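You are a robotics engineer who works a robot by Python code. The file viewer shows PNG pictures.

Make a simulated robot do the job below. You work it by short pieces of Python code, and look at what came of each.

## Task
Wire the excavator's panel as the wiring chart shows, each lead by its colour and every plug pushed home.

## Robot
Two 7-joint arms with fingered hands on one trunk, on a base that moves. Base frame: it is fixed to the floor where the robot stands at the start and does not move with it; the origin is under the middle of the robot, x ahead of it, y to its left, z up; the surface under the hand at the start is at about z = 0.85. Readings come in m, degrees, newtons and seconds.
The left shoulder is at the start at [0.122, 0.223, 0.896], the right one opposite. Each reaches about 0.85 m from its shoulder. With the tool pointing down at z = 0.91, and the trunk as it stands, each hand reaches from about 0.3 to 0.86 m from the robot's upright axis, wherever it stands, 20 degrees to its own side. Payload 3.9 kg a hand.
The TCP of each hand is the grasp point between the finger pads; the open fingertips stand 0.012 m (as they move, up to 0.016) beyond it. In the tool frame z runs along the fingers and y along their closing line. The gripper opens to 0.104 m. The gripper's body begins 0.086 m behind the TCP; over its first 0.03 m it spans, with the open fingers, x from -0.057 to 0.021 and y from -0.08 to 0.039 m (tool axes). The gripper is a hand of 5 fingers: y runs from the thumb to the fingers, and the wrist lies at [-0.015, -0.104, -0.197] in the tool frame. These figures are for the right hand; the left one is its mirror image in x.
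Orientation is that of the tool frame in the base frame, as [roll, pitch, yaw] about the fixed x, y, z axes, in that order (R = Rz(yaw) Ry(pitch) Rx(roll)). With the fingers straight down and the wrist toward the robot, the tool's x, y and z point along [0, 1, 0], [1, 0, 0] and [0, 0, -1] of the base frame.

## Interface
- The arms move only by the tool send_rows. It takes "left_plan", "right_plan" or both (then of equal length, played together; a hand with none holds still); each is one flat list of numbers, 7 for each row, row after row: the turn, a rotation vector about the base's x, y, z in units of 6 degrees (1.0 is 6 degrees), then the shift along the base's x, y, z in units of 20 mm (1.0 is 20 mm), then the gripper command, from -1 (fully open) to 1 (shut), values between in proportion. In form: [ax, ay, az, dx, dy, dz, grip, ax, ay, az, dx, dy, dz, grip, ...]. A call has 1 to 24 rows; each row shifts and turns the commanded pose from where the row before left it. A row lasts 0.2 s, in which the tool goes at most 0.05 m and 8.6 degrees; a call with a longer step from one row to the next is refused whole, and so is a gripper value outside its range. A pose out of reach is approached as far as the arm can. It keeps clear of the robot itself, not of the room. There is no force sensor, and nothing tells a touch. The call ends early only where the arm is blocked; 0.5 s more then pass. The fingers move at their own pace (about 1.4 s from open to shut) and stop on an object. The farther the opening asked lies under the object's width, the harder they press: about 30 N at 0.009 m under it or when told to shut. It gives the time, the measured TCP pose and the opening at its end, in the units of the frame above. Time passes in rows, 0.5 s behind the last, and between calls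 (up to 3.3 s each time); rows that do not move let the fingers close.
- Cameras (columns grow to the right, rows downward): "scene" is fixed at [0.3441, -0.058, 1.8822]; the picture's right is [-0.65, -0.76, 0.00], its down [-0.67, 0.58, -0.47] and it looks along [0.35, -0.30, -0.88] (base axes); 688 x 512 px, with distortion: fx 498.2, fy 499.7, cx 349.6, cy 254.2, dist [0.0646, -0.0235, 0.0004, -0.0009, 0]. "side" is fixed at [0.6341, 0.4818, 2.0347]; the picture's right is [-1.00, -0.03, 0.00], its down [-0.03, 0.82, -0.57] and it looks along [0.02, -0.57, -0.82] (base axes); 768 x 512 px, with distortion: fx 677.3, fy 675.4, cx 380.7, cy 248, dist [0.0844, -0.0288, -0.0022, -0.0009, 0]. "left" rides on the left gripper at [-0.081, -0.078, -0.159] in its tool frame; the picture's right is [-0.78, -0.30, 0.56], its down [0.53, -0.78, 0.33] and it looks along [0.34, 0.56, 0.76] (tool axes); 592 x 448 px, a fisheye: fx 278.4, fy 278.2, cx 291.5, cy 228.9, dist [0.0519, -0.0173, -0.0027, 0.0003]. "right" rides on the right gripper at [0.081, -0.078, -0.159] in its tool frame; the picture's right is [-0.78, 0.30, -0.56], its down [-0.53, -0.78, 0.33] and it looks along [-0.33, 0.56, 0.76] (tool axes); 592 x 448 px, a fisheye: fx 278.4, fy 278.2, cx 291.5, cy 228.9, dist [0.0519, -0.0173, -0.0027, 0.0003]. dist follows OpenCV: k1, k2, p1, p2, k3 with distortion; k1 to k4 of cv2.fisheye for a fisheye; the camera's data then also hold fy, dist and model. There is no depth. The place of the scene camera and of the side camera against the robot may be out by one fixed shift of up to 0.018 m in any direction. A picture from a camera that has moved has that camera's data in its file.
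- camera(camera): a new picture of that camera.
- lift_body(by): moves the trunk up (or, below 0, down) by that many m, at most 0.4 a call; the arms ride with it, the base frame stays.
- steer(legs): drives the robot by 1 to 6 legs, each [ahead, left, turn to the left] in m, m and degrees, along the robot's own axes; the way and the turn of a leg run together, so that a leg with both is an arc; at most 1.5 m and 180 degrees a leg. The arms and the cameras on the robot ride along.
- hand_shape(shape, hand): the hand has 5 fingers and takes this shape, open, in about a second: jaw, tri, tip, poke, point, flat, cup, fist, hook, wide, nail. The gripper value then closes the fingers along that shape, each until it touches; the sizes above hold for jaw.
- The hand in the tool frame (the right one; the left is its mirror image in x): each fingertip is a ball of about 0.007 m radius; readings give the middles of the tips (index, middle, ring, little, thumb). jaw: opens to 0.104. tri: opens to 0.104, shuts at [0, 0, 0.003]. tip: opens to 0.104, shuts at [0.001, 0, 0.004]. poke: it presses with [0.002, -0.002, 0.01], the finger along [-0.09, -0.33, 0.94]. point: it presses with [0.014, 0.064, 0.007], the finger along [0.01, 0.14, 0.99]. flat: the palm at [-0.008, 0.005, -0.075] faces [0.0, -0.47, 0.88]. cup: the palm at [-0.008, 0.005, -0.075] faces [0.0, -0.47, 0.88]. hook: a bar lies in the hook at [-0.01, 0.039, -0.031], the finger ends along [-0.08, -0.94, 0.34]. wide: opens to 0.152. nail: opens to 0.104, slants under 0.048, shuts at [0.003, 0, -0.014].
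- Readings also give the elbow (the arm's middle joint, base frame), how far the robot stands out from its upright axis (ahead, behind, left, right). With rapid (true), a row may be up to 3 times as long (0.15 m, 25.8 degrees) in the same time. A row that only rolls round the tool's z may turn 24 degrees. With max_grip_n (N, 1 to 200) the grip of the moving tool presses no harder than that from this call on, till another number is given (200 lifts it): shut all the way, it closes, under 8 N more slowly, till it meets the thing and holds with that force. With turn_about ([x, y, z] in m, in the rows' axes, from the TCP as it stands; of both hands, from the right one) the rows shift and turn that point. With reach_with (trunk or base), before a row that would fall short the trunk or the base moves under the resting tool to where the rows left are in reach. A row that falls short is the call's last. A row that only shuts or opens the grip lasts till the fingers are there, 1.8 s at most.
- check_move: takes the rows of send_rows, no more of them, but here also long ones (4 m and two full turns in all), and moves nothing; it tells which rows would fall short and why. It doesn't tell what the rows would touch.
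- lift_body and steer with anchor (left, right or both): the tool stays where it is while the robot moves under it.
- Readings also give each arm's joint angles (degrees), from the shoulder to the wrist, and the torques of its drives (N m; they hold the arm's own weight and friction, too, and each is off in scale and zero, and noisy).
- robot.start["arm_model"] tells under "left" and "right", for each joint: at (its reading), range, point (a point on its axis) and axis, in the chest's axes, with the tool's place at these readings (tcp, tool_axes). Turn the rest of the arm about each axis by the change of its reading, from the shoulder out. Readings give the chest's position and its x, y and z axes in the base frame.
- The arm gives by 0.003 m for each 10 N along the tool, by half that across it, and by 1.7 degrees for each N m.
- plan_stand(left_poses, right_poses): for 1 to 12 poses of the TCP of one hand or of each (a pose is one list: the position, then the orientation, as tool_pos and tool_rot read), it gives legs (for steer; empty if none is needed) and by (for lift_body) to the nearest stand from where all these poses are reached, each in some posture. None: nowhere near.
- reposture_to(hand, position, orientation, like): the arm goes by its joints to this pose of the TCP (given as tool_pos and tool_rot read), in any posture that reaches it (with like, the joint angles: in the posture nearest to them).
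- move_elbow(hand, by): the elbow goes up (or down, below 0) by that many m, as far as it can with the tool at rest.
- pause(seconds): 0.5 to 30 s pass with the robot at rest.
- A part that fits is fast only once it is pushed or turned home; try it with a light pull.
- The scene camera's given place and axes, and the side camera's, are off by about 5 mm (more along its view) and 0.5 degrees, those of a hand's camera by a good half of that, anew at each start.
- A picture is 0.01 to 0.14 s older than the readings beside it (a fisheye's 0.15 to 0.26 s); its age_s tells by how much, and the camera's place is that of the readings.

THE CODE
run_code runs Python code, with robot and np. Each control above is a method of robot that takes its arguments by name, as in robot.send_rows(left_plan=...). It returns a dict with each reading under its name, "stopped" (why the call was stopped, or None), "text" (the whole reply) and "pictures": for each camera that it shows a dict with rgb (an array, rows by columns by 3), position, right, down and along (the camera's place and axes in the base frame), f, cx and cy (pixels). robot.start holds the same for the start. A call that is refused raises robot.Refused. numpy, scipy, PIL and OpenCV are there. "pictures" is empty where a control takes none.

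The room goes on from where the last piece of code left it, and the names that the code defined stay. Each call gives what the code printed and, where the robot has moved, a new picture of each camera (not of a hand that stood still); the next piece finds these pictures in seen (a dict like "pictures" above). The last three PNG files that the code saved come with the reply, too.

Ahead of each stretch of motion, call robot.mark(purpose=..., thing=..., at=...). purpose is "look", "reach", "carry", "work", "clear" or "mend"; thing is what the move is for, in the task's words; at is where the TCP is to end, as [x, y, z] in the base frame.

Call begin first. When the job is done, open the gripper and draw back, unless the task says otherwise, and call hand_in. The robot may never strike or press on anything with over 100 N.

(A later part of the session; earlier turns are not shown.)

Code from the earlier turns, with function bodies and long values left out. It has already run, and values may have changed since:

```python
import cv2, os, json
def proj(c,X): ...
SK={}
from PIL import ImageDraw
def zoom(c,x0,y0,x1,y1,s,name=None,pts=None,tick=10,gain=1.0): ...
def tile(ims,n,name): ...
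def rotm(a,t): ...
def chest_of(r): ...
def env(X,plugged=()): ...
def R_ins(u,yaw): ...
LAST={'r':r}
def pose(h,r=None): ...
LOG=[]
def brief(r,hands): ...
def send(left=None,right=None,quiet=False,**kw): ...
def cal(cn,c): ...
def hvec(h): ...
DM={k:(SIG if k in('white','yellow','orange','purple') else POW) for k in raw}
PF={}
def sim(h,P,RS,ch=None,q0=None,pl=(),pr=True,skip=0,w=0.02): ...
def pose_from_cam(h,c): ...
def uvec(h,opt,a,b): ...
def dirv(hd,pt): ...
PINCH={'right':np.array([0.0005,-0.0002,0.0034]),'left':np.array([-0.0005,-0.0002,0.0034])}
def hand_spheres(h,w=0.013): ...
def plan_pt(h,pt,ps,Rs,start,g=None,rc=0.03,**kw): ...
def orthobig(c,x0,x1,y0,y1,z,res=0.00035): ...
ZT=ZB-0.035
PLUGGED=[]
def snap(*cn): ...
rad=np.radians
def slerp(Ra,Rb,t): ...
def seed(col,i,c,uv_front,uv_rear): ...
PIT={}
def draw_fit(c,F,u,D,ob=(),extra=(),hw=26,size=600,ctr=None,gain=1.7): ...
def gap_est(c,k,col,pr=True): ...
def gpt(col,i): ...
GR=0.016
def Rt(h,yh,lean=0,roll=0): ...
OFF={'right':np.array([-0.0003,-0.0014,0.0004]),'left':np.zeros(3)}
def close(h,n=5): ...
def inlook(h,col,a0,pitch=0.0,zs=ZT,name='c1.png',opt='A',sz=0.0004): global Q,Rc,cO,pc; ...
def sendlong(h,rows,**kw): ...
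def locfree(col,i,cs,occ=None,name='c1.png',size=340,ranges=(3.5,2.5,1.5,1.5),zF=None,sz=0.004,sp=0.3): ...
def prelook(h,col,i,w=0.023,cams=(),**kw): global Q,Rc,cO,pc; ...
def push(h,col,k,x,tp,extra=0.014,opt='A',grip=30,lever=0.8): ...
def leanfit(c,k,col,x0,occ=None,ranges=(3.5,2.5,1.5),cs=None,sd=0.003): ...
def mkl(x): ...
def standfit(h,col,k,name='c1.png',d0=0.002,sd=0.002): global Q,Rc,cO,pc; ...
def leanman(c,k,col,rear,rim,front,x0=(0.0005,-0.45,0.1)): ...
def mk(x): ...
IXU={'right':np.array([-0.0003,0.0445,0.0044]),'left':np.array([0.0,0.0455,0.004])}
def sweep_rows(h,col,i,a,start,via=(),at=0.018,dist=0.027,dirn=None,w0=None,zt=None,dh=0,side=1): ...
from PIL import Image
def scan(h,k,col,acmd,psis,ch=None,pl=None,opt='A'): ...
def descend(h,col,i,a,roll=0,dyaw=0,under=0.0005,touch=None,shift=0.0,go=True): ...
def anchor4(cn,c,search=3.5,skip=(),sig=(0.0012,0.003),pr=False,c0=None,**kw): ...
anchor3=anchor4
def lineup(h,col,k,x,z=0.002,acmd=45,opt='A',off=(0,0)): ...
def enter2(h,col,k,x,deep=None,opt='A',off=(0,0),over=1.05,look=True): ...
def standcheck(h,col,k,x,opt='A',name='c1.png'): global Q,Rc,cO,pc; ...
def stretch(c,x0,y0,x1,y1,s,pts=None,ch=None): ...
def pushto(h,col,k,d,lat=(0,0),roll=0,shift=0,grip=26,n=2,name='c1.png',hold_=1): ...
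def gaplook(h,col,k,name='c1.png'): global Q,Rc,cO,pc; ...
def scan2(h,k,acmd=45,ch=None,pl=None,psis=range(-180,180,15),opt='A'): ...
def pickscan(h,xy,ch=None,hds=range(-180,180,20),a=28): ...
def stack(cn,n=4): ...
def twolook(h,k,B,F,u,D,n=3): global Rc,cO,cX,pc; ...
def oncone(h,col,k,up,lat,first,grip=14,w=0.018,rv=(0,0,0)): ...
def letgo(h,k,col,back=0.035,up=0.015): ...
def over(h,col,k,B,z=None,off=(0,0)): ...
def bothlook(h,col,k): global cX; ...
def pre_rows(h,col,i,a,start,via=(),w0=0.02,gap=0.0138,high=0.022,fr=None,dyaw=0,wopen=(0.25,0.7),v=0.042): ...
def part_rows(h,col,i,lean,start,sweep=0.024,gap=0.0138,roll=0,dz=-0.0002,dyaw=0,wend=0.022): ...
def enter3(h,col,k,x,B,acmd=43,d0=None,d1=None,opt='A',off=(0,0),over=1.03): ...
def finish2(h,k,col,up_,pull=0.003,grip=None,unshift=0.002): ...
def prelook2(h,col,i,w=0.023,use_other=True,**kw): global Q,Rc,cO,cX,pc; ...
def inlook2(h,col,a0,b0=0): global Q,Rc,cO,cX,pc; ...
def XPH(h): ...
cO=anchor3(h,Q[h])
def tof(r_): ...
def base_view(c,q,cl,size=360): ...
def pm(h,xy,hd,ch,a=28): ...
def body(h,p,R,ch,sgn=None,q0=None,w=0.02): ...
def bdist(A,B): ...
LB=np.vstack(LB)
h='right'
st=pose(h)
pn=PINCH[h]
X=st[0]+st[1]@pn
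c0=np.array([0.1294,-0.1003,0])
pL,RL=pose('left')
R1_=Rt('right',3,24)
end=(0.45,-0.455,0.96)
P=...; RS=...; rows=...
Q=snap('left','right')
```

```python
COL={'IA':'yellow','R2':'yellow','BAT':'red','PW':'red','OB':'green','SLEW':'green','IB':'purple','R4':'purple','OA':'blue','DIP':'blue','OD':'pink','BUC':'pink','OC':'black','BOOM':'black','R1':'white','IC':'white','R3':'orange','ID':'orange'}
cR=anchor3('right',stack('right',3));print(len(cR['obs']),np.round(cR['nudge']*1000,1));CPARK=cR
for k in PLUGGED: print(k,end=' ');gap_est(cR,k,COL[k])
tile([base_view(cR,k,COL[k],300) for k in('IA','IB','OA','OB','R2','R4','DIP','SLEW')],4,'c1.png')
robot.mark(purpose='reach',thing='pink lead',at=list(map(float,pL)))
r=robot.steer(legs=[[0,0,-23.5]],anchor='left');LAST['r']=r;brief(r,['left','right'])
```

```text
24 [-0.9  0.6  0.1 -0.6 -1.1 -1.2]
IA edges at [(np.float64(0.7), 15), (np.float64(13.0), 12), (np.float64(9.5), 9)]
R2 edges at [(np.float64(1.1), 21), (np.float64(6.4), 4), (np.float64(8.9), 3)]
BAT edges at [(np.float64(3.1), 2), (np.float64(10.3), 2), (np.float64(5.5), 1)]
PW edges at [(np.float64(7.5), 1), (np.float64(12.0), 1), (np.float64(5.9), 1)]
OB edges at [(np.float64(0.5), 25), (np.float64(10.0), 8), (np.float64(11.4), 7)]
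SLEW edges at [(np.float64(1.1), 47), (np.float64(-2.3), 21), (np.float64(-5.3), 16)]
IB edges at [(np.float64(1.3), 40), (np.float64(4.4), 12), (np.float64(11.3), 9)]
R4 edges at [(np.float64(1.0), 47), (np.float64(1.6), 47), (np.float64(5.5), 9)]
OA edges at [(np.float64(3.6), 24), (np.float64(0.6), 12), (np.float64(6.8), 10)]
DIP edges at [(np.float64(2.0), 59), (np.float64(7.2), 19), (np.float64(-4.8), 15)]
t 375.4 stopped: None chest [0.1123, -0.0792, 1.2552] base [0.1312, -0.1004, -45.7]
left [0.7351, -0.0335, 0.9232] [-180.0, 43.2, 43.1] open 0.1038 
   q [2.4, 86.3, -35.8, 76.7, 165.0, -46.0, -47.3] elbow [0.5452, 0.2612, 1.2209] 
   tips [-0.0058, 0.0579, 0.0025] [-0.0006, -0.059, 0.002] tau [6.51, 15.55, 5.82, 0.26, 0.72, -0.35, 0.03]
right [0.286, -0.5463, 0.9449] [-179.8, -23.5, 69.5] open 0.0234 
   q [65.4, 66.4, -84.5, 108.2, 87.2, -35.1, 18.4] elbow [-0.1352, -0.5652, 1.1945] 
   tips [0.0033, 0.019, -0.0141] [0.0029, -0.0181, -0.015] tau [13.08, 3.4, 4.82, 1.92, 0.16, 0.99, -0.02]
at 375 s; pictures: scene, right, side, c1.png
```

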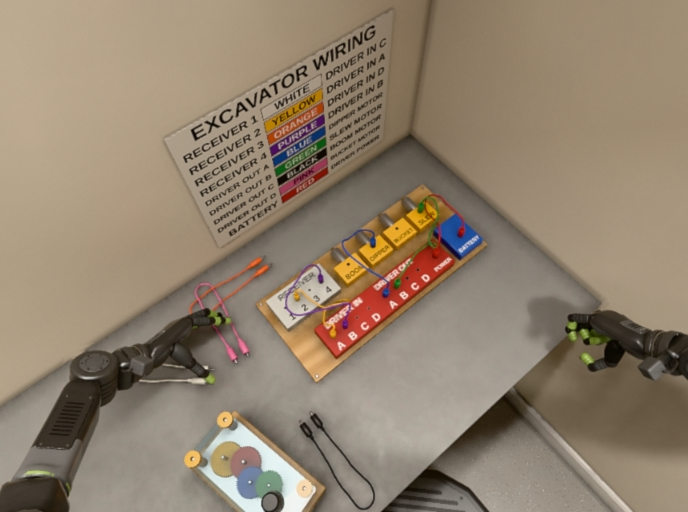

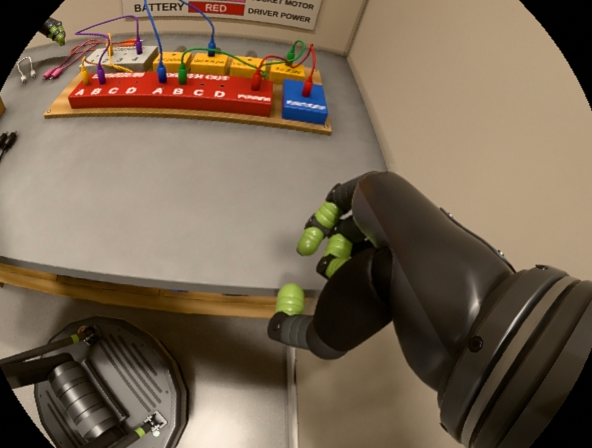

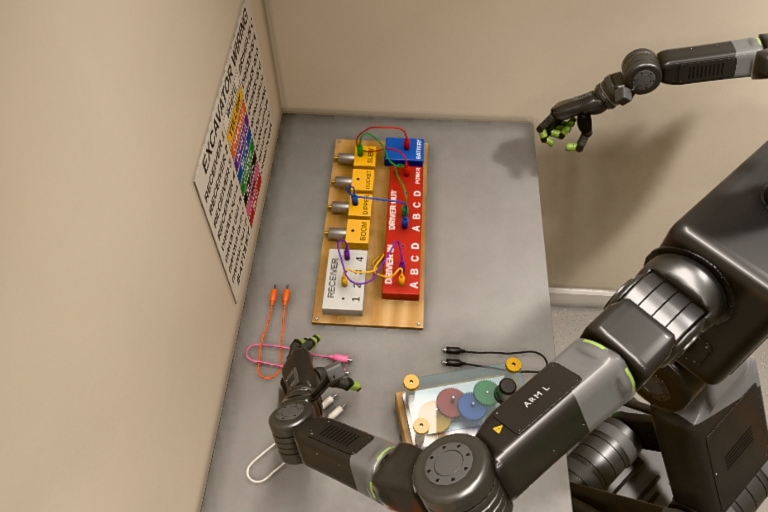

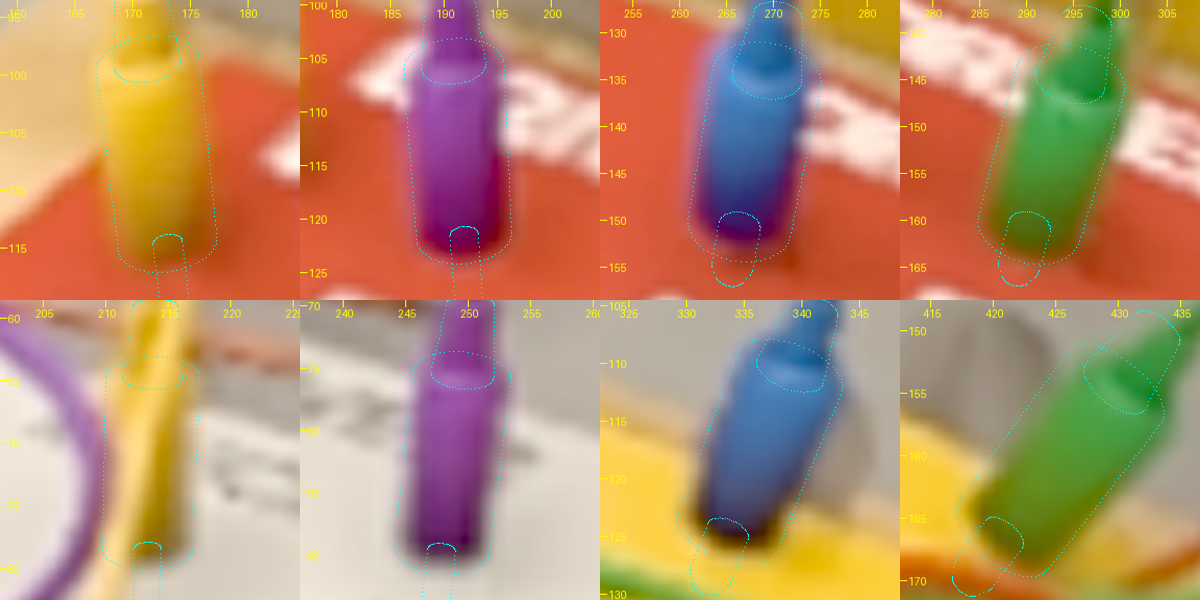

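```python
robot.mark(purpose='reach',thing='pink plug',at=list(map(float,pose('left')[0])))
r=robot.hand_shape(shape='nail',hand='left');LAST['r']=r;brief(r,['left']);print(r['left_fingertips'])
Q=snap('left');cL=anchor3('left',Q['left']);print(len(cL['obs']),np.round(cL['nudge']*1000,1));pc,Rc=pose_from_cam('left',cL)
tp=pc+np.array(r['left_fingertips'])@Rc.T
ims=[]
for j in(0,4):
    m=np.round(proj(cL,tp[j])[0]).astype(int);v=tp[j]-cL['position'];v/=np.linalg.norm(v);e1=np.cross(v,[0,0,1]);e1/=np.linalg.norm(e1);e2=np.cross(v,e1)
    ims.append(zoom(cL,m[0]-25,m[1]-25,m[0]+25,m[1]+25,10,gain=1.5,pts=list(proj(cL,[tp[j]]+[tp[j]+0.007*(np.cos(t)*e1+np.sin(t)*e2) for t in np.arange(12)*np.pi/6]))))
tile(ims,2,'c1.png')
cC=cal('scene',stack('scene',3));cS=cal('side',stack('side',3))
PF['white',0]=(np.array([0.734,0.031,ZT+0.0059])+hvec(rad(-137))*0.0126,rad(-137));PF['white',1]=(np.array([0.752,0.014,ZT+0.0059])+hvec(rad(-137))*0.0126,rad(-137))
orthobig(cC,0.68,0.94,-0.26,0.18,0.857,0.0004).save('c2.png')
Image.fromarray(Q['left']['rgb']).resize((1184,896),Image.BICUBIC).save('c3.png')
```

```text
t 376.3 stopped: None chest [0.1123, -0.0792, 1.2552] base [0.1312, -0.1003, -45.7]
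left [0.7349, -0.0334, 0.923] [-180.0, 43.3, 43.1] open 0.1026 
   q [2.5, 86.2, -35.9, 76.7, 165.0, -46.0, -47.3] elbow [0.5452, 0.2612, 1.2209] 
   tips [-0.0013, 0.0563, 0.0024] [-0.0006, -0.059, 0.002] tau [5.88, 16.34, 5.84, 0.3, 0.63, -0.28, 0.11]
[[-0.0013, 0.0563, 0.0024], [0.0093, -0.0044, -0.0466], [0.0251, -0.0068, -0.0511], [0.0366, -0.0096, -0.0563], [-0.0006, -0.059, 0.002]]
30 [ 0.1 -0.8  1.   1.3  0.  -0.9]
at 376 s; pictures: scene, side, c1.png, c2.png, c3.png
```

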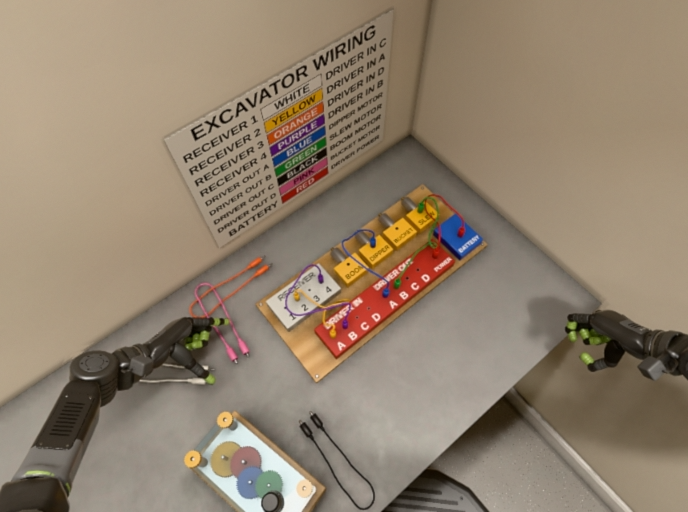

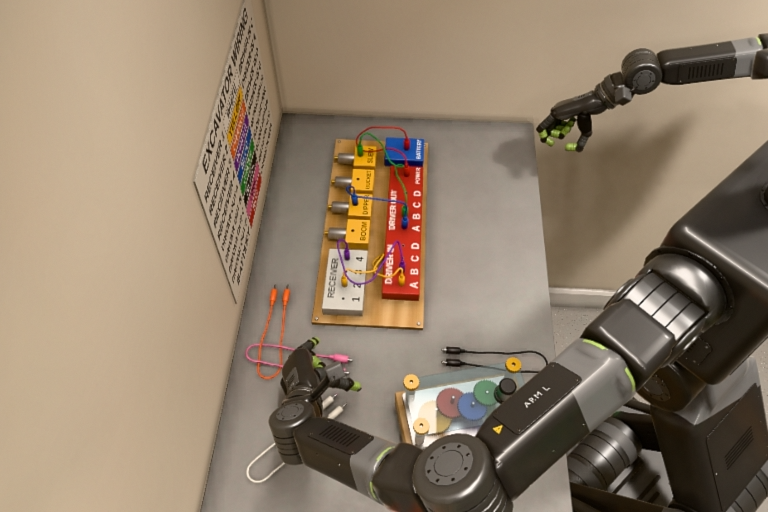

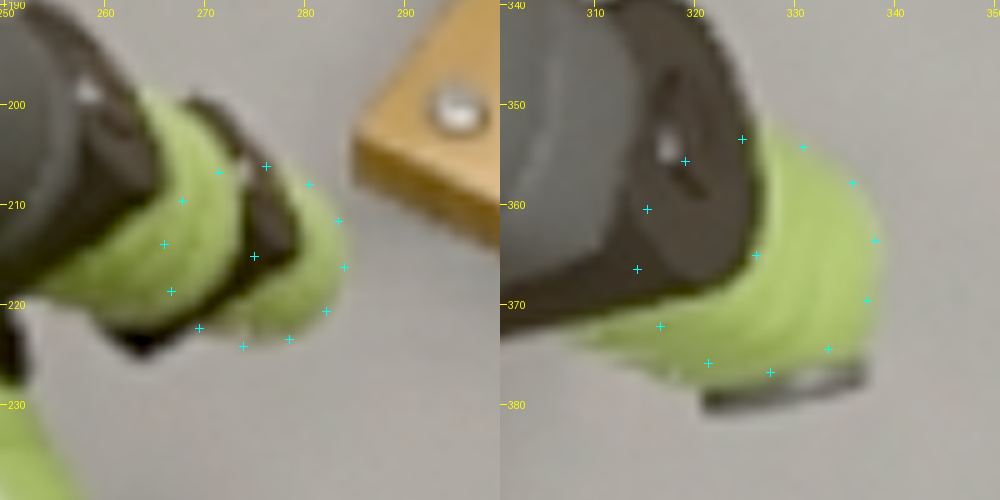

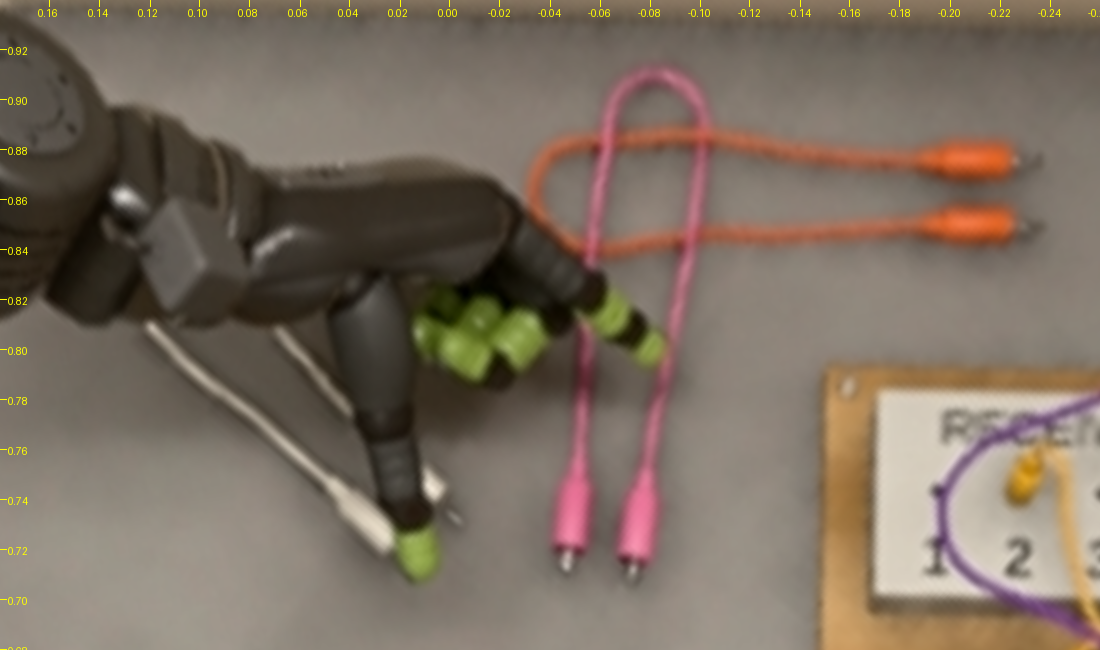

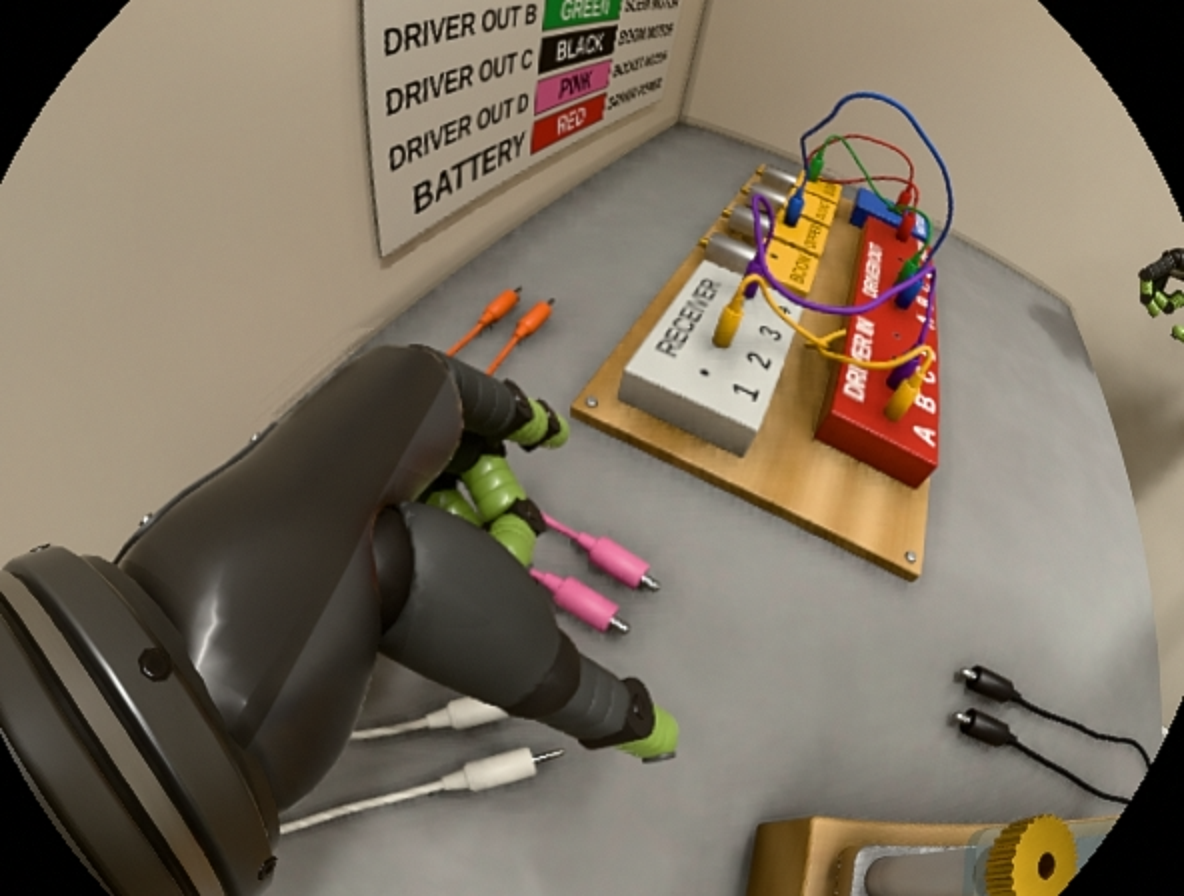

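```python
CL0=cL
seed('white',0,cL,(263,382),(235,389));ims=locfree('white',0,[cL,cC],name=None,sz=0.0005,sp=0.02,zF=ZT+0.0062,size=300)
PF['white',1]=(PF['white',0][0]+np.array([0.018,-0.018,0]),PF['white',0][1])
ims+=[draw_fit(c,PF['white',1][0],dirv(PF['white',1][1],0),DM['white'],hw=30,size=300).resize((300,300)) for c in(cL,cC)]
ims+=locfree('pink',0,[cL,cC],name=None,sz=0.0005,sp=0.02,zF=ZT+0.00675,size=300)+locfree('pink',1,[cL,cC,cS],name=None,sz=0.0005,sp=0.02,zF=ZT+0.00675,size=300)[:2]
tile(ims,4,'c1.png')
def plug_caps(col,i):
    F,hd=PF[col,i];u=dirv(hd,PIT.get((col,i),0));D=DM[col]
    return np.array([np.r_[F-u*t,D['R']] for t in np.linspace(0.004,D['L']-0.004,5)]+[np.r_[F+u*t,D['rp']] for t in np.linspace(0,D['Lp']-D['rp'],4)]+[np.r_[F-u*(D['L']+t),0.003] for t in np.linspace(0.003,0.05,8)])
WH=np.r_[plug_caps('white',0),plug_caps('white',1)]
h='left';st=pose(h)
for dy in(25,33,40):
    rows,P,RS=pre_rows(h,'pink',0,28,st,w0=0.1,gap=0.0132,dyaw=dy)
    r2,P2,R2=part_rows(h,'pink',0,28,(P[-1],RS[-1]),gap=0.0132,dyaw=dy)
    w=[0.078]*5+[0.06,0.045,0.03,.022,.022,.022]
    print(dy,[round(1000*bdist(np.r_[p+R@np.array([0,-w_/2-0.007,0.003 if w_>0.047 else -0.01]),0.007][None],WH)) for p,R,w_ in zip(P2,R2,w)])
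print(np.round(P,3))
```

```text
white 0 [0.7223 0.0245 0.857 ] -136.04920687965173
white 0 [0.7223 0.0232 0.8575] [-135.8   -0.4] moved [-0.  -1.3  0.5] [46, 46] rms 0.71 pin over table 4.6
pink 0 [ 0.7207 -0.0474  0.8589] [173.7   2.7] moved [ 0.   0.1 -0. ] [47, 39] rms 0.63 pin over table 5.4
pink 1 [ 0.7164 -0.0734  0.8583] [171.7  -0.7] moved [ 0.  -0.  -0.1] [46, 39, 46] rms 0.58 pin over table 4.4
left 6 rows; joint margin [ 4 12 20 27 31 34] 
 arm [124 130 134 133 114 104] 
 hand [75 79 79 76 52 42] 
 q end [  4.  75. -22.  72. 130. -62. -51.]
25 [15, 12, 10, 2, -6, 4, 6, 17, 21, 21, 21]
left 6 rows; joint margin [ 1  6 11 16 20 23] 
 arm [124 128 131 132 113 106] 
 hand [75 80 79 75 50 42] 
 q end [ -4.  82. -24.  79. 141. -48. -50.]
33 [22, 20, 18, 9, -1, 3, 6, 17, 21, 21, 21]
left 5 rows; joint margin [ 2  2  6  5 18] 
 arm [122 128 129 110  98] 
 hand [76 80 75 51 42] 
 q end [-25.  85.  -8.  85. 146. -38. -48.]
40 [29, 27, 27, 18, 7, 5, 7, 17, 21, 21, 21]
[[ 0.731 -0.032  0.924]
 [ 0.723 -0.028  0.925]
 [ 0.717 -0.025  0.921]
 [ 0.711 -0.023  0.895]
 [ 0.711 -0.023  0.886]]
at 376 s; pictures: c1.png
```

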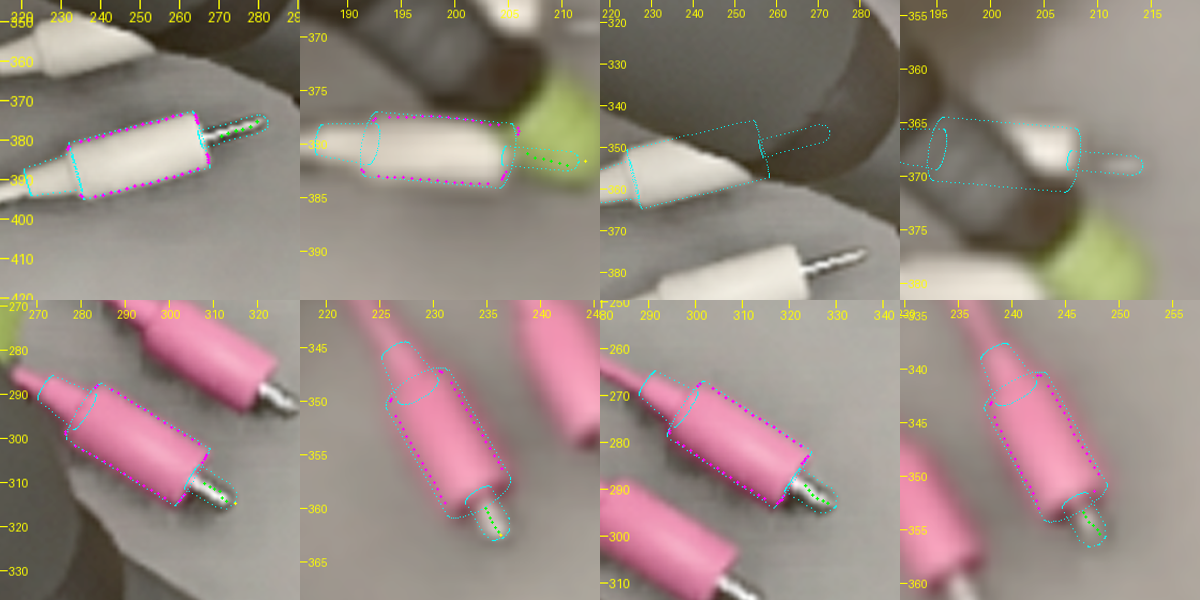

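```python
PIT['pink',0]=0;PIT['pink',1]=0
IXU['left']=np.array([-0.0005,0.0455,0.0043])
rows,P,RS=pre_rows(h,'pink',0,28,st,w0=0.1,gap=0.0132,dyaw=34,high=0.018,wopen=(0.0,0.6))
print(robot.check_move(left_plan=[float(x) for x in rows.ravel()])['text'][:400])
robot.mark(purpose='reach',thing='pink plug',at=list(map(float,P[-1])))
r=sendlong(h,rows,max_grip_n=20)
ims=prelook(h,'pink',0,w=0.078,sz=0.0005,sp=0.02,zF=ZT+0.007,size=400)+locfree('pink',1,[cO],name=None,sz=0.0005,sp=0.02,zF=ZT+0.007,size=400)
tp=pc+np.array(r['left_fingertips'])@Rc.T;m=np.round(proj(cO,tp[0])[0]).astype(int);v=tp[0]-cO['position'];v/=np.linalg.norm(v);e1=np.cross(v,[0,0,1]);e1/=np.linalg.norm(e1);e2=np.cross(v,e1)
ims.append(zoom(cO,m[0]-20,m[1]-20,m[0]+20,m[1]+20,10,gain=1.5,pts=list(proj(cO,[tp[0]]+[tp[0]+0.007*(np.cos(t)*e1+np.sin(t)*e2) for t in np.arange(12)*np.pi/6]))))
tile(ims,3,'c1.png');print(tp[[0,4]])
```

```text
left 6 rows; joint margin [ 1  6 12 16 20 23] 
 arm [123 127 129 127 109 103] 
 hand [75 78 77 71 46 38] 
 q end [ -5.  82. -23.  79. 141. -47. -50.]
every row is in reach
left fingertips at the last pose, as now bent (base frame): [[0.742, -0.074, 0.881], [0.741, -0.004, 0.92], [0.754, 0.006, 0.918], [0.764, 0.014, 0.917], [0.688, 0.03, 0.882]]
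t 378.4 stopped: None chest [0.1124, -0.0792, 1.2552] base [0.1312, -0.1003, -45.7]
left [0.7169, -0.0213, 0.8825] [-179.9, 28.1, 28.0] open 0.0781 
   q [4.3, 84.3, -35.9, 79.5, 146.5, -45.2, -52.3] elbow [0.5437, 0.2578, 1.2123] 
   tips [-0.0002, 0.046, 0.0039] [0.0002, -0.0469, 0.0034] tau [5.71, 16.25, 6.03, 0.75, 0.69, -0.08, 0.1]
26 marks; nudge [-1.5 -0.5 -0.   1.1 -1.1  0.2] sd [0.3 0.2 0.3]
pink 0 [ 0.7218 -0.0478  0.8581] [174.3  -0.4] moved [ 1.1 -0.4 -0.8] [42] rms 0.77 pin over table 4.2
pink 1 [ 0.7177 -0.0738  0.8582] [173.5  -0.3] moved [ 1.4 -0.4 -0.2] [47] rms 0.72 pin over table 4.3
[[ 0.7358 -0.0643  0.8815]
 [ 0.693   0.0181  0.8818]]
at 378 s; pictures: scene, left, side, c1.png
```

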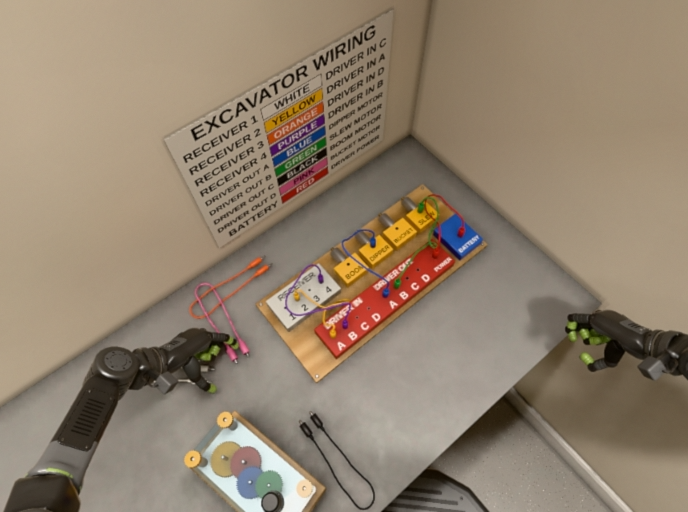

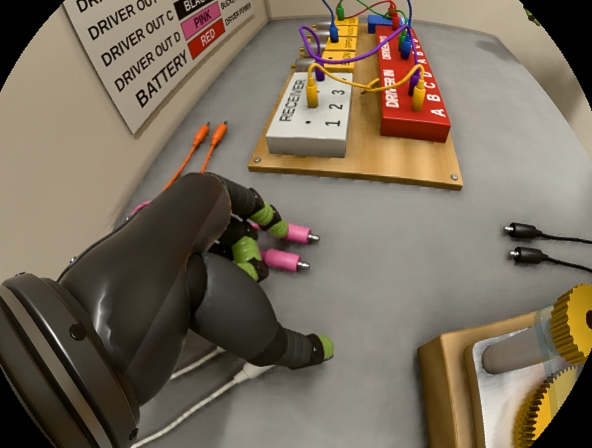

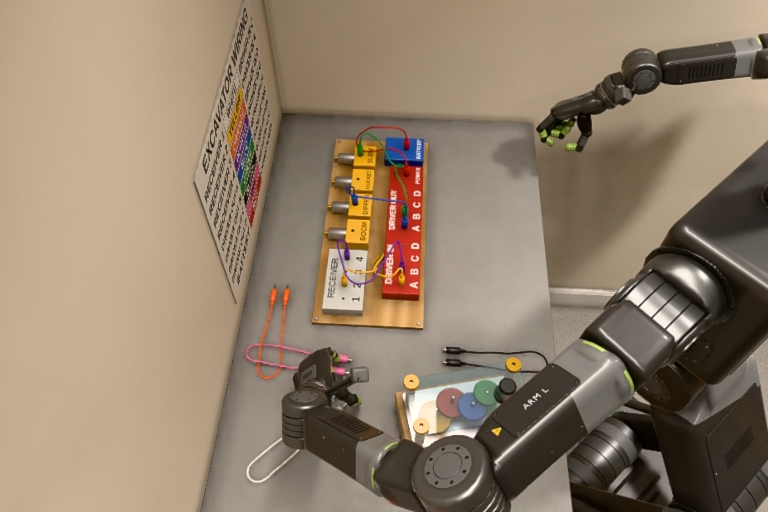

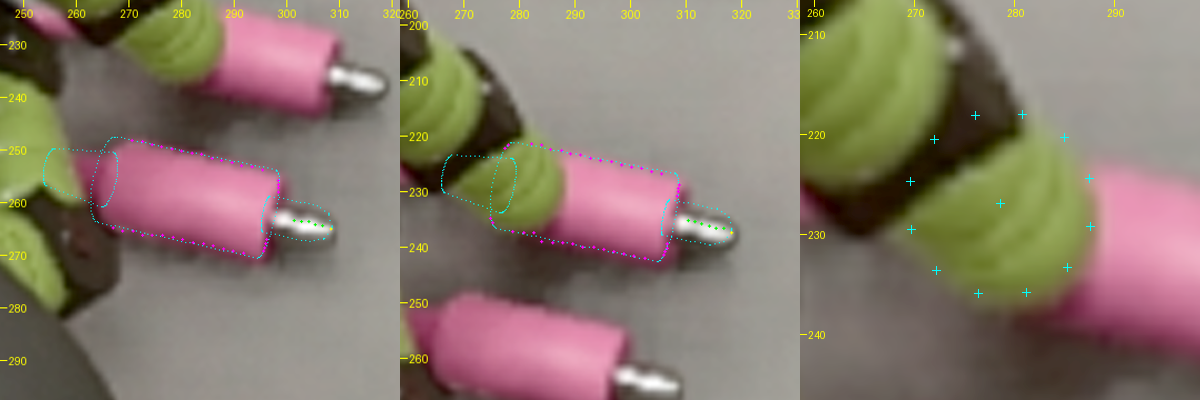

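```python
OFF['left']=np.array([0.0001,-0.0007,0.0004]);PINCH['left']=np.array([-0.0024,-0.0016,-0.0141]);PIT['pink',0]=0
G=gpt('pink',0)
r2,P2,R2=part_rows(h,'pink',0,28,(pc,Rc),gap=0.0132,dz=ZT+0.0064-G[2],dyaw=34)
w=[0.078]*5+[0.06,0.045,0.03,.022,.022,.022]
print([round(1000*bdist(np.r_[p+R@np.array([0,-w_/2-0.007,0.003 if w_>0.047 else -0.01]),0.007][None],WH)) for p,R,w_ in zip(P2,R2,w)])
q=sim(h,P2,R2,pl=PLUGGED,w=0.022,skip=10);print(np.round(r2,2))
```

```text
[16, 13, 12, 7, 6, 7, 12, 20, 22, 22, 22]
left 11 rows; joint margin [18 18 18 25 31 37 36 29 30 30 30] 
 arm [101  97  94  96  89  87  73  69  65  61  60] 
 hand [39 33 29 29 29 29 29 26 18 11  9] 
 q end [ 40.  58. -49.  43. 119. -85. -72.]
[[ 0.01 -0.02  0.06  0.04  0.05 -0.52 -0.5 ]
 [ 0.   -0.01  0.02 -0.01 -0.   -0.32 -0.5 ]
 [ 0.    0.    0.   -0.01 -0.1  -0.2  -0.5 ]
 [-0.    0.   -0.85  0.13 -0.48  0.   -0.5 ]
 [ 0.   -0.   -1.13  0.2  -0.46  0.   -0.5 ]
 [ 0.   -0.   -1.13  0.06 -0.05  0.   -0.15]
 [ 0.    0.   -1.42  0.17 -0.14  0.    0.13]
 [-0.   -0.   -1.13  0.2  -0.17 -0.15  0.42]
 [ 0.    0.    0.    0.05 -0.05 -0.4   0.58]
 [ 0.    0.    0.    0.    0.   -0.35  0.58]
 [ 0.    0.    0.    0.    0.   -0.1   0.58]]
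at 378 s; pictures: none, as the robot has not moved
```

```python
robot.mark(purpose='reach',thing='pink plug',at=list(map(float,P2[-1])))
r=send(left=r2);close(h)
x,im=inlook(h,'pink',28,name=None);im2=zoom(cO,220,190,360,310,5,gain=1.3);tile([im,im2],2,'c1.png')
```

```text
t 381.1 stopped: None chest [0.1122, -0.0792, 1.256] base [0.1312, -0.1003, -45.7]
left [0.7343, -0.0502, 0.8423] [180.0, 27.7, -5.7] open 0.0196 
   q [37.4, 56.9, -42.2, 43.4, 115.1, -86.3, -71.4] elbow [0.5795, 0.1406, 1.1141] 
   tips [-0.0044, 0.0127, -0.0151] [-0.003, -0.016, -0.0157] tau [10.93, 11.67, 4.18, 2.93, 0.82, -0.27, 0.14]
closed: opening 0.0113 tips [-0.0032, 0.0106, -0.0144] [-0.0031, -0.0148, -0.0165]
in hand [ -4.06  -2.58 -11.93] [28.6 -3.2] 36 rms 0.58 pinch z 8.2
at 382 s; pictures: scene, left, side, c1.png
```

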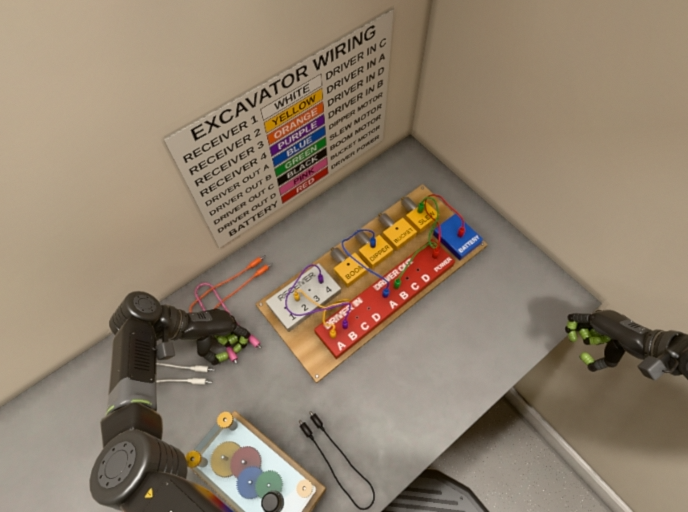

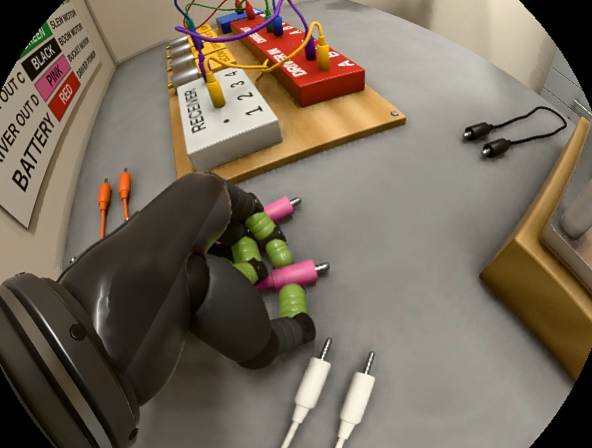

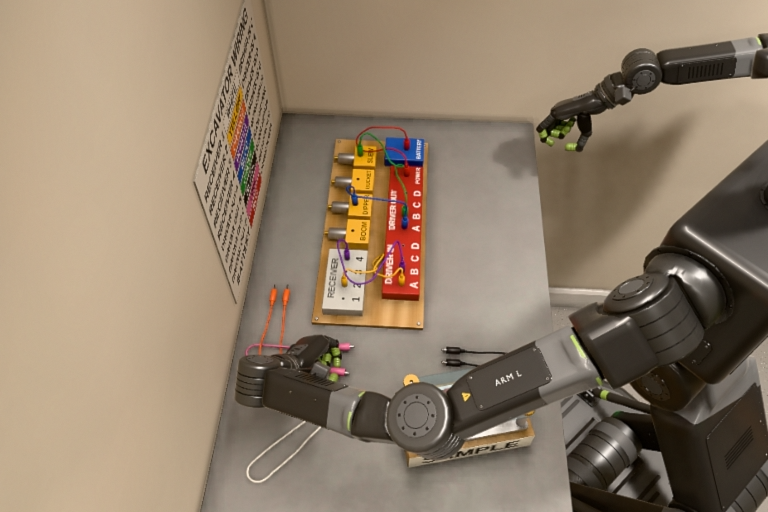

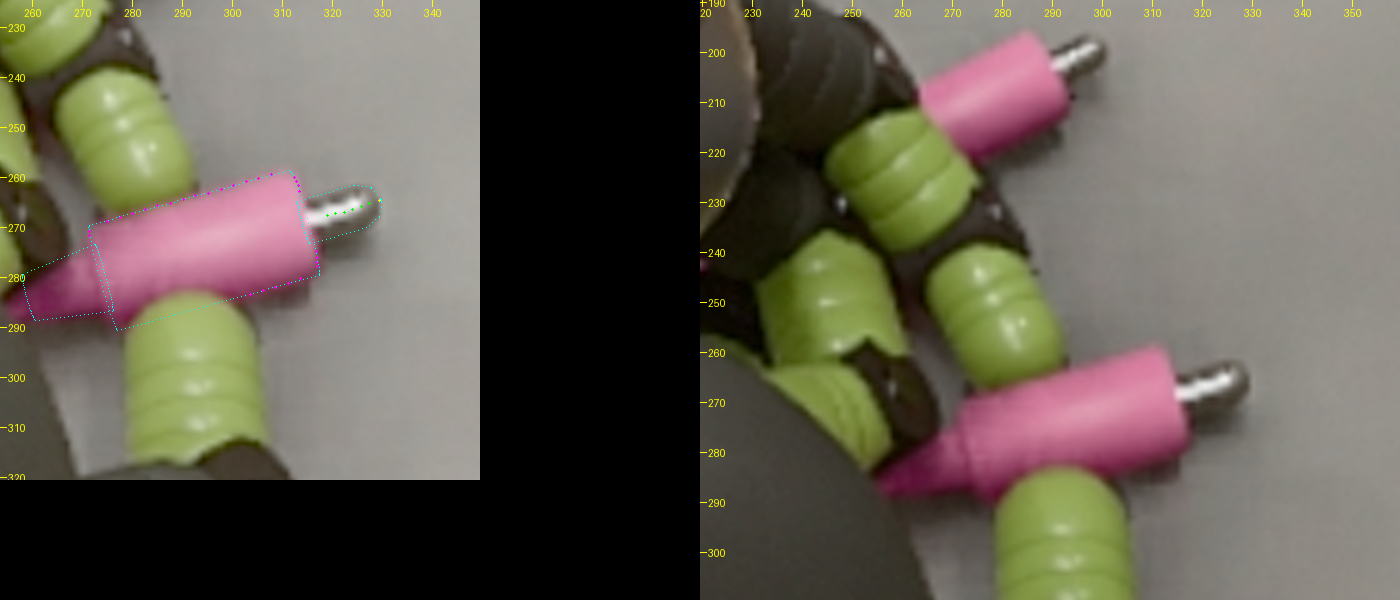

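```python
for j,(l,r_,kw,o) in enumerate(LOG):
    if kw.get('max_grip_n')==5 and j>0:
        hh='left' if l is not None else 'right';o0=LOG[j-1][3]
        print(j,o['t'],hh,'before',o0[hh+'_opening'],o0[hh+'_fingertips'][0],o0[hh+'_fingertips'][4],'after',o[hh+'_opening'],o[hh+'_fingertips'][0],o[hh+'_fingertips'][4],np.round(o[hh+'_tool_pos'],3))
print(len(cO['obs']),np.round(cO['nudge']*1000,1),np.round(cO['sd']*1000,1),pc,pose(h)[0])
cS=anchor3('side',stack('side',4));cC=anchor3('scene',stack('scene',4))
F=pc+Rc@(x[:3]+uvec(h,'A',x[3],x[4])*GR);u=Rc@uvec(h,'A',x[3],x[4]);print(F,u)
tile([draw_fit(c,F,u,DM['pink'],hw=30,size=480) for c in(cS,cC)],2,'c1.png')
```

```text
11 41.4 right before 0.0213 [0.0027, 0.0178, -0.0125] [0.0022, -0.019, -0.0146] after 0.0114 [0.004, 0.0116, -0.0123] [0.0031, -0.0143, -0.015] [ 0.633 -0.215  0.881]
38 95.5 right before 0.0822 [0.0, 0.0464, 0.0044] [-0.0009, -0.0465, 0.0033] after 0.0315 [0.0024, 0.0197, -0.0143] [0.0021, -0.0219, -0.015] [ 0.538 -0.227  0.858]
39 98.6 right before 0.0315 [0.0024, 0.0197, -0.0143] [0.0021, -0.0219, -0.015] after 0.0062 [0.0043, 0.0103, -0.0139] [0.0037, -0.0133, -0.0151] [ 0.535 -0.222  0.85 ]
40 100.7 right before 0.0062 [0.0043, 0.0103, -0.0139] [0.0037, -0.0133, -0.0151] after 0.0191 [0.0018, 0.017, -0.0127] [0.0018, -0.0171, -0.0154] [ 0.533 -0.215  0.847]
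41 101.9 right before 0.0191 [0.0018, 0.017, -0.0127] [0.0018, -0.0171, -0.0154] after 0.0077 [0.0038, 0.0094, -0.0122] [0.0029, -0.0144, -0.0149] [ 0.532 -0.217  0.847]
53 128.3 right before 0.0227 [0.0031, 0.0165, -0.0142] [0.0019, -0.0207, -0.0151] after 0.0095 [0.0028, 0.0105, -0.0146] [0.0037, -0.0142, -0.0151] [ 0.398 -0.454  0.845]
64 147.4 right before 0.0218 [0.0013, 0.0186, -0.0126] [0.0031, -0.0193, -0.0151] after 0.0089 [0.0041, 0.0101, -0.0129] [0.0029, -0.0141, -0.0149] [ 0.547 -0.482  0.855]
74 164.7 right before 0.0219 [0.0019, 0.018, -0.0133] [0.0013, -0.0191, -0.0142] after 0.0078 [0.0043, 0.0093, -0.013] [0.0034, -0.0138, -0.0146] [ 0.491 -0.172  0.846]
101 214.0 right before 0.0221 [0.0024, 0.0181, -0.0128] [0.0023, -0.0198, -0.0152] after 0.009 [0.0036, 0.0104, -0.013] [0.0029, -0.0142, -0.0141] [ 0.521 -0.371  0.845]
113 243.6 right before 0.0212 [0.0033, 0.0145, -0.0149] [0.0015, -0.018, -0.016] after 0.0075 [0.0041, 0.0093, -0.0137] [0.0032, -0.013, -0.0161] [ 0.466 -0.541  0.844]
132 282.0 right before 0.0231 [0.0029, 0.0172, -0.0138] [0.0032, -0.0189, -0.0149] after 0.0069 [0.0035, 0.0094, -0.0144] [0.0031, -0.0127, -0.0153] [ 0.53  -0.333  0.85 ]
142 302.6 right before 0.022 [0.0031, 0.0158, -0.0146] [0.0022, -0.0186, -0.0163] after 0.0083 [0.0037, 0.0106, -0.0128] [0.0027, -0.0145, -0.0145] [ 0.53  -0.636  0.846]
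152 324.5 right before 0.021 [0.0016, 0.0174, -0.0125] [0.001, -0.0192, -0.0152] after 0.009 [0.0032, 0.0101, -0.0135] [0.0032, -0.0143, -0.0146] [ 0.542 -0.499  0.851]
165 351.4 right before 0.0225 [0.0032, 0.0181, -0.0144] [0.0019, -0.0193, -0.0148] after 0.0093 [0.004, 0.0098, -0.0145] [0.0025, -0.0147, -0.0146] [ 0.492 -0.44   0.852]
176 382.2 left before 0.0196 [-0.0044, 0.0127, -0.0151] [-0.003, -0.016, -0.0157] after 0.0113 [-0.0032, 0.0106, -0.0144] [-0.0031, -0.0148, -0.0165] [ 0.734 -0.05   0.843]
25 [-0.7 -0.2  1.2 -2.3 -0.7  0.5] [0.2 0.2 0.2 0.5 0.8 0.5] [ 0.734  -0.0508  0.8457] [ 0.7341 -0.05    0.8427]
[ 0.7204 -0.0459  0.8578] [-0.9878  0.1547 -0.0189]
at 382 s; pictures: c1.png
```

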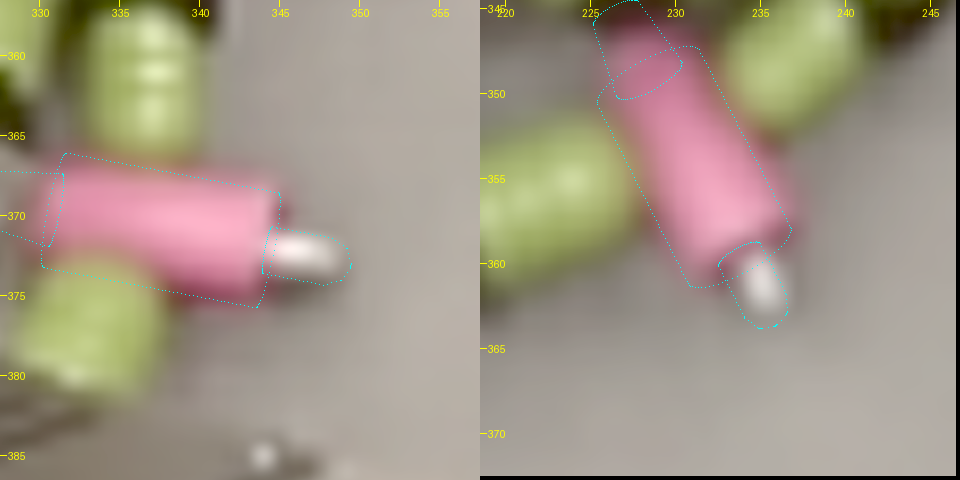

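```python
def cmask(c,col):
    a=cv2.GaussianBlur(c['rgb'],(0,0),0.5);H,S,V=[z.astype(float) for z in cv2.split(cv2.cvtColor(a,cv2.COLOR_RGB2HSV))];H*=2
    m={'green':(H>95)&(H<165)&(S>70),'blue':(H>195)&(H<245)&(S>60),'purple':(H>262)&(H<318)&(S>65),'yellow':(H>36)&(H<56)&(S>150)&(V>110),
       'pink':(H>318)&(H<350)&(S>55)&(V>110),'orange':(H>10)&(H<27)&(S>150)&(V>150),'red':((H>350)|(H<10))&(S>120),'black':(V<60),'white':(V>185)&(S<50)}[col]
    return m
def carve(cs,col,box,need,res=0.003,dil=1):
    g=np.stack(np.meshgrid(*[np.arange(a,b,res) for a,b in box],indexing='ij'),-1).reshape(-1,3);n=np.zeros(len(g),int);idx=np.arange(len(g))
    for j,c in enumerate(cs):
        m=cmask(c,col).astype(np.uint8)
        if dil: m=cv2.dilate(m,np.ones((3,3),np.uint8))
        uv=np.round(proj(c,g[idx])).astype(int);ok=(uv[:,0]>=0)&(uv[:,1]>=0)&(uv[:,0]<m.shape[1])&(uv[:,1]<m.shape[0])
        hit=np.zeros(len(idx),bool);hit[ok]=m[uv[ok,1],uv[ok,0]]>0;n[idx]+=hit;idx=idx[n[idx]+len(cs)-j-1>=need]
    return g[n>=need]
cR2=anchor3('right',stack('right',2))
VIEWS=[CPARK,CL0,cR2,cS,cC]
CORD={}
for col in('green','blue','purple','yellow'):
    CORD[col]=carve(VIEWS,col,((0.56,0.82),(-0.68,-0.15),(0.89,1.1)),4);print(col,len(CORD[col]))
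def plot3(extra=(),name='c1.png',xr=(0.40,0.86),yr=(-0.70,-0.10),zr=(0.84,1.14),s=1500):
    W=int((yr[1]-yr[0])*s);H1=int((xr[1]-xr[0])*s);H2=int((zr[1]-zr[0])*s);im=Image.new('RGB',(W+H2,H1+H2),(40,40,40));d=ImageDraw.Draw(im)
    V=[lambda p:((yr[1]-p[1])*s,(xr[1]-p[0])*s),lambda p:((yr[1]-p[1])*s,H1+(zr[1]-p[2])*s),lambda p:(W+(p[2]-zr[0])*s,(xr[1]-p[0])*s)]
    for y in np.arange(np.ceil(yr[0]/.05),yr[1]/.05)*.05: X=(yr[1]-y)*s;d.line([X,0,X,H1+H2],fill=(70,70,70));d.text((X,0),'%.2f'%y)
    for x in np.arange(np.ceil(xr[0]/.05),xr[1]/.05)*.05: Y=(xr[1]-x)*s;d.line([0,Y,W+H2,Y],fill=(70,70,70));d.text((0,Y),'%.2f'%x)
    for z in np.arange(np.ceil(zr[0]/.05),zr[1]/.05)*.05: Y=H1+(zr[1]-z)*s;d.line([0,Y,W,Y],fill=(70,70,70));d.text((0,Y),'%.2f'%z);X=W+(z-zr[0])*s;d.line([X,0,X,H1],fill=(70,70,70));d.text((X,0),'%.2f'%z)
    CC={'green':(40,220,80),'blue':(60,130,255),'purple':(200,80,255),'yellow':(255,220,0),'pink':(255,130,180),'orange':(255,120,20),'red':(255,40,40),'black':(0,0,0),'white':(255,255,255)}
    for col,Pts in CORD.items():
        for p in Pts:
            for v in V: X,Y=v(p);d.rectangle([X-1,Y-1,X+1,Y+1],fill=CC[col])
    for k,p in SK.items():
        for v in V: X,Y=v(p);d.ellipse([X-3,Y-3,X+3,Y+3],outline=(255,255,255))
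        d.text((V[0](p)[0]-8,V[0](p)[1]+5),k)
    for Sp,cl in extra:
        for p in Sp:
            for v in V: X,Y=v(p);r_=(p[3] if len(p)>3 else 0.0015)*s;d.ellipse([X-r_,Y-r_,X+r_,Y+r_],outline=cl)
    im.save(name)
def hs(h,p,R,w=0.012):
    Sp=hand_spheres(h,w);return np.c_[p+Sp[:,:3]@R.T,Sp[:,3]]
R=R_ins(uvec('left','A',rad(43),0),-44);p=SK['OD']+[0,0,0.018]-R@PINCH['left']
plot3([(hs('left',p,R),(200,200,200))])
```

```text
green 368
blue 1268
purple 628
yellow 6931
at 382 s; pictures: c1.png
```

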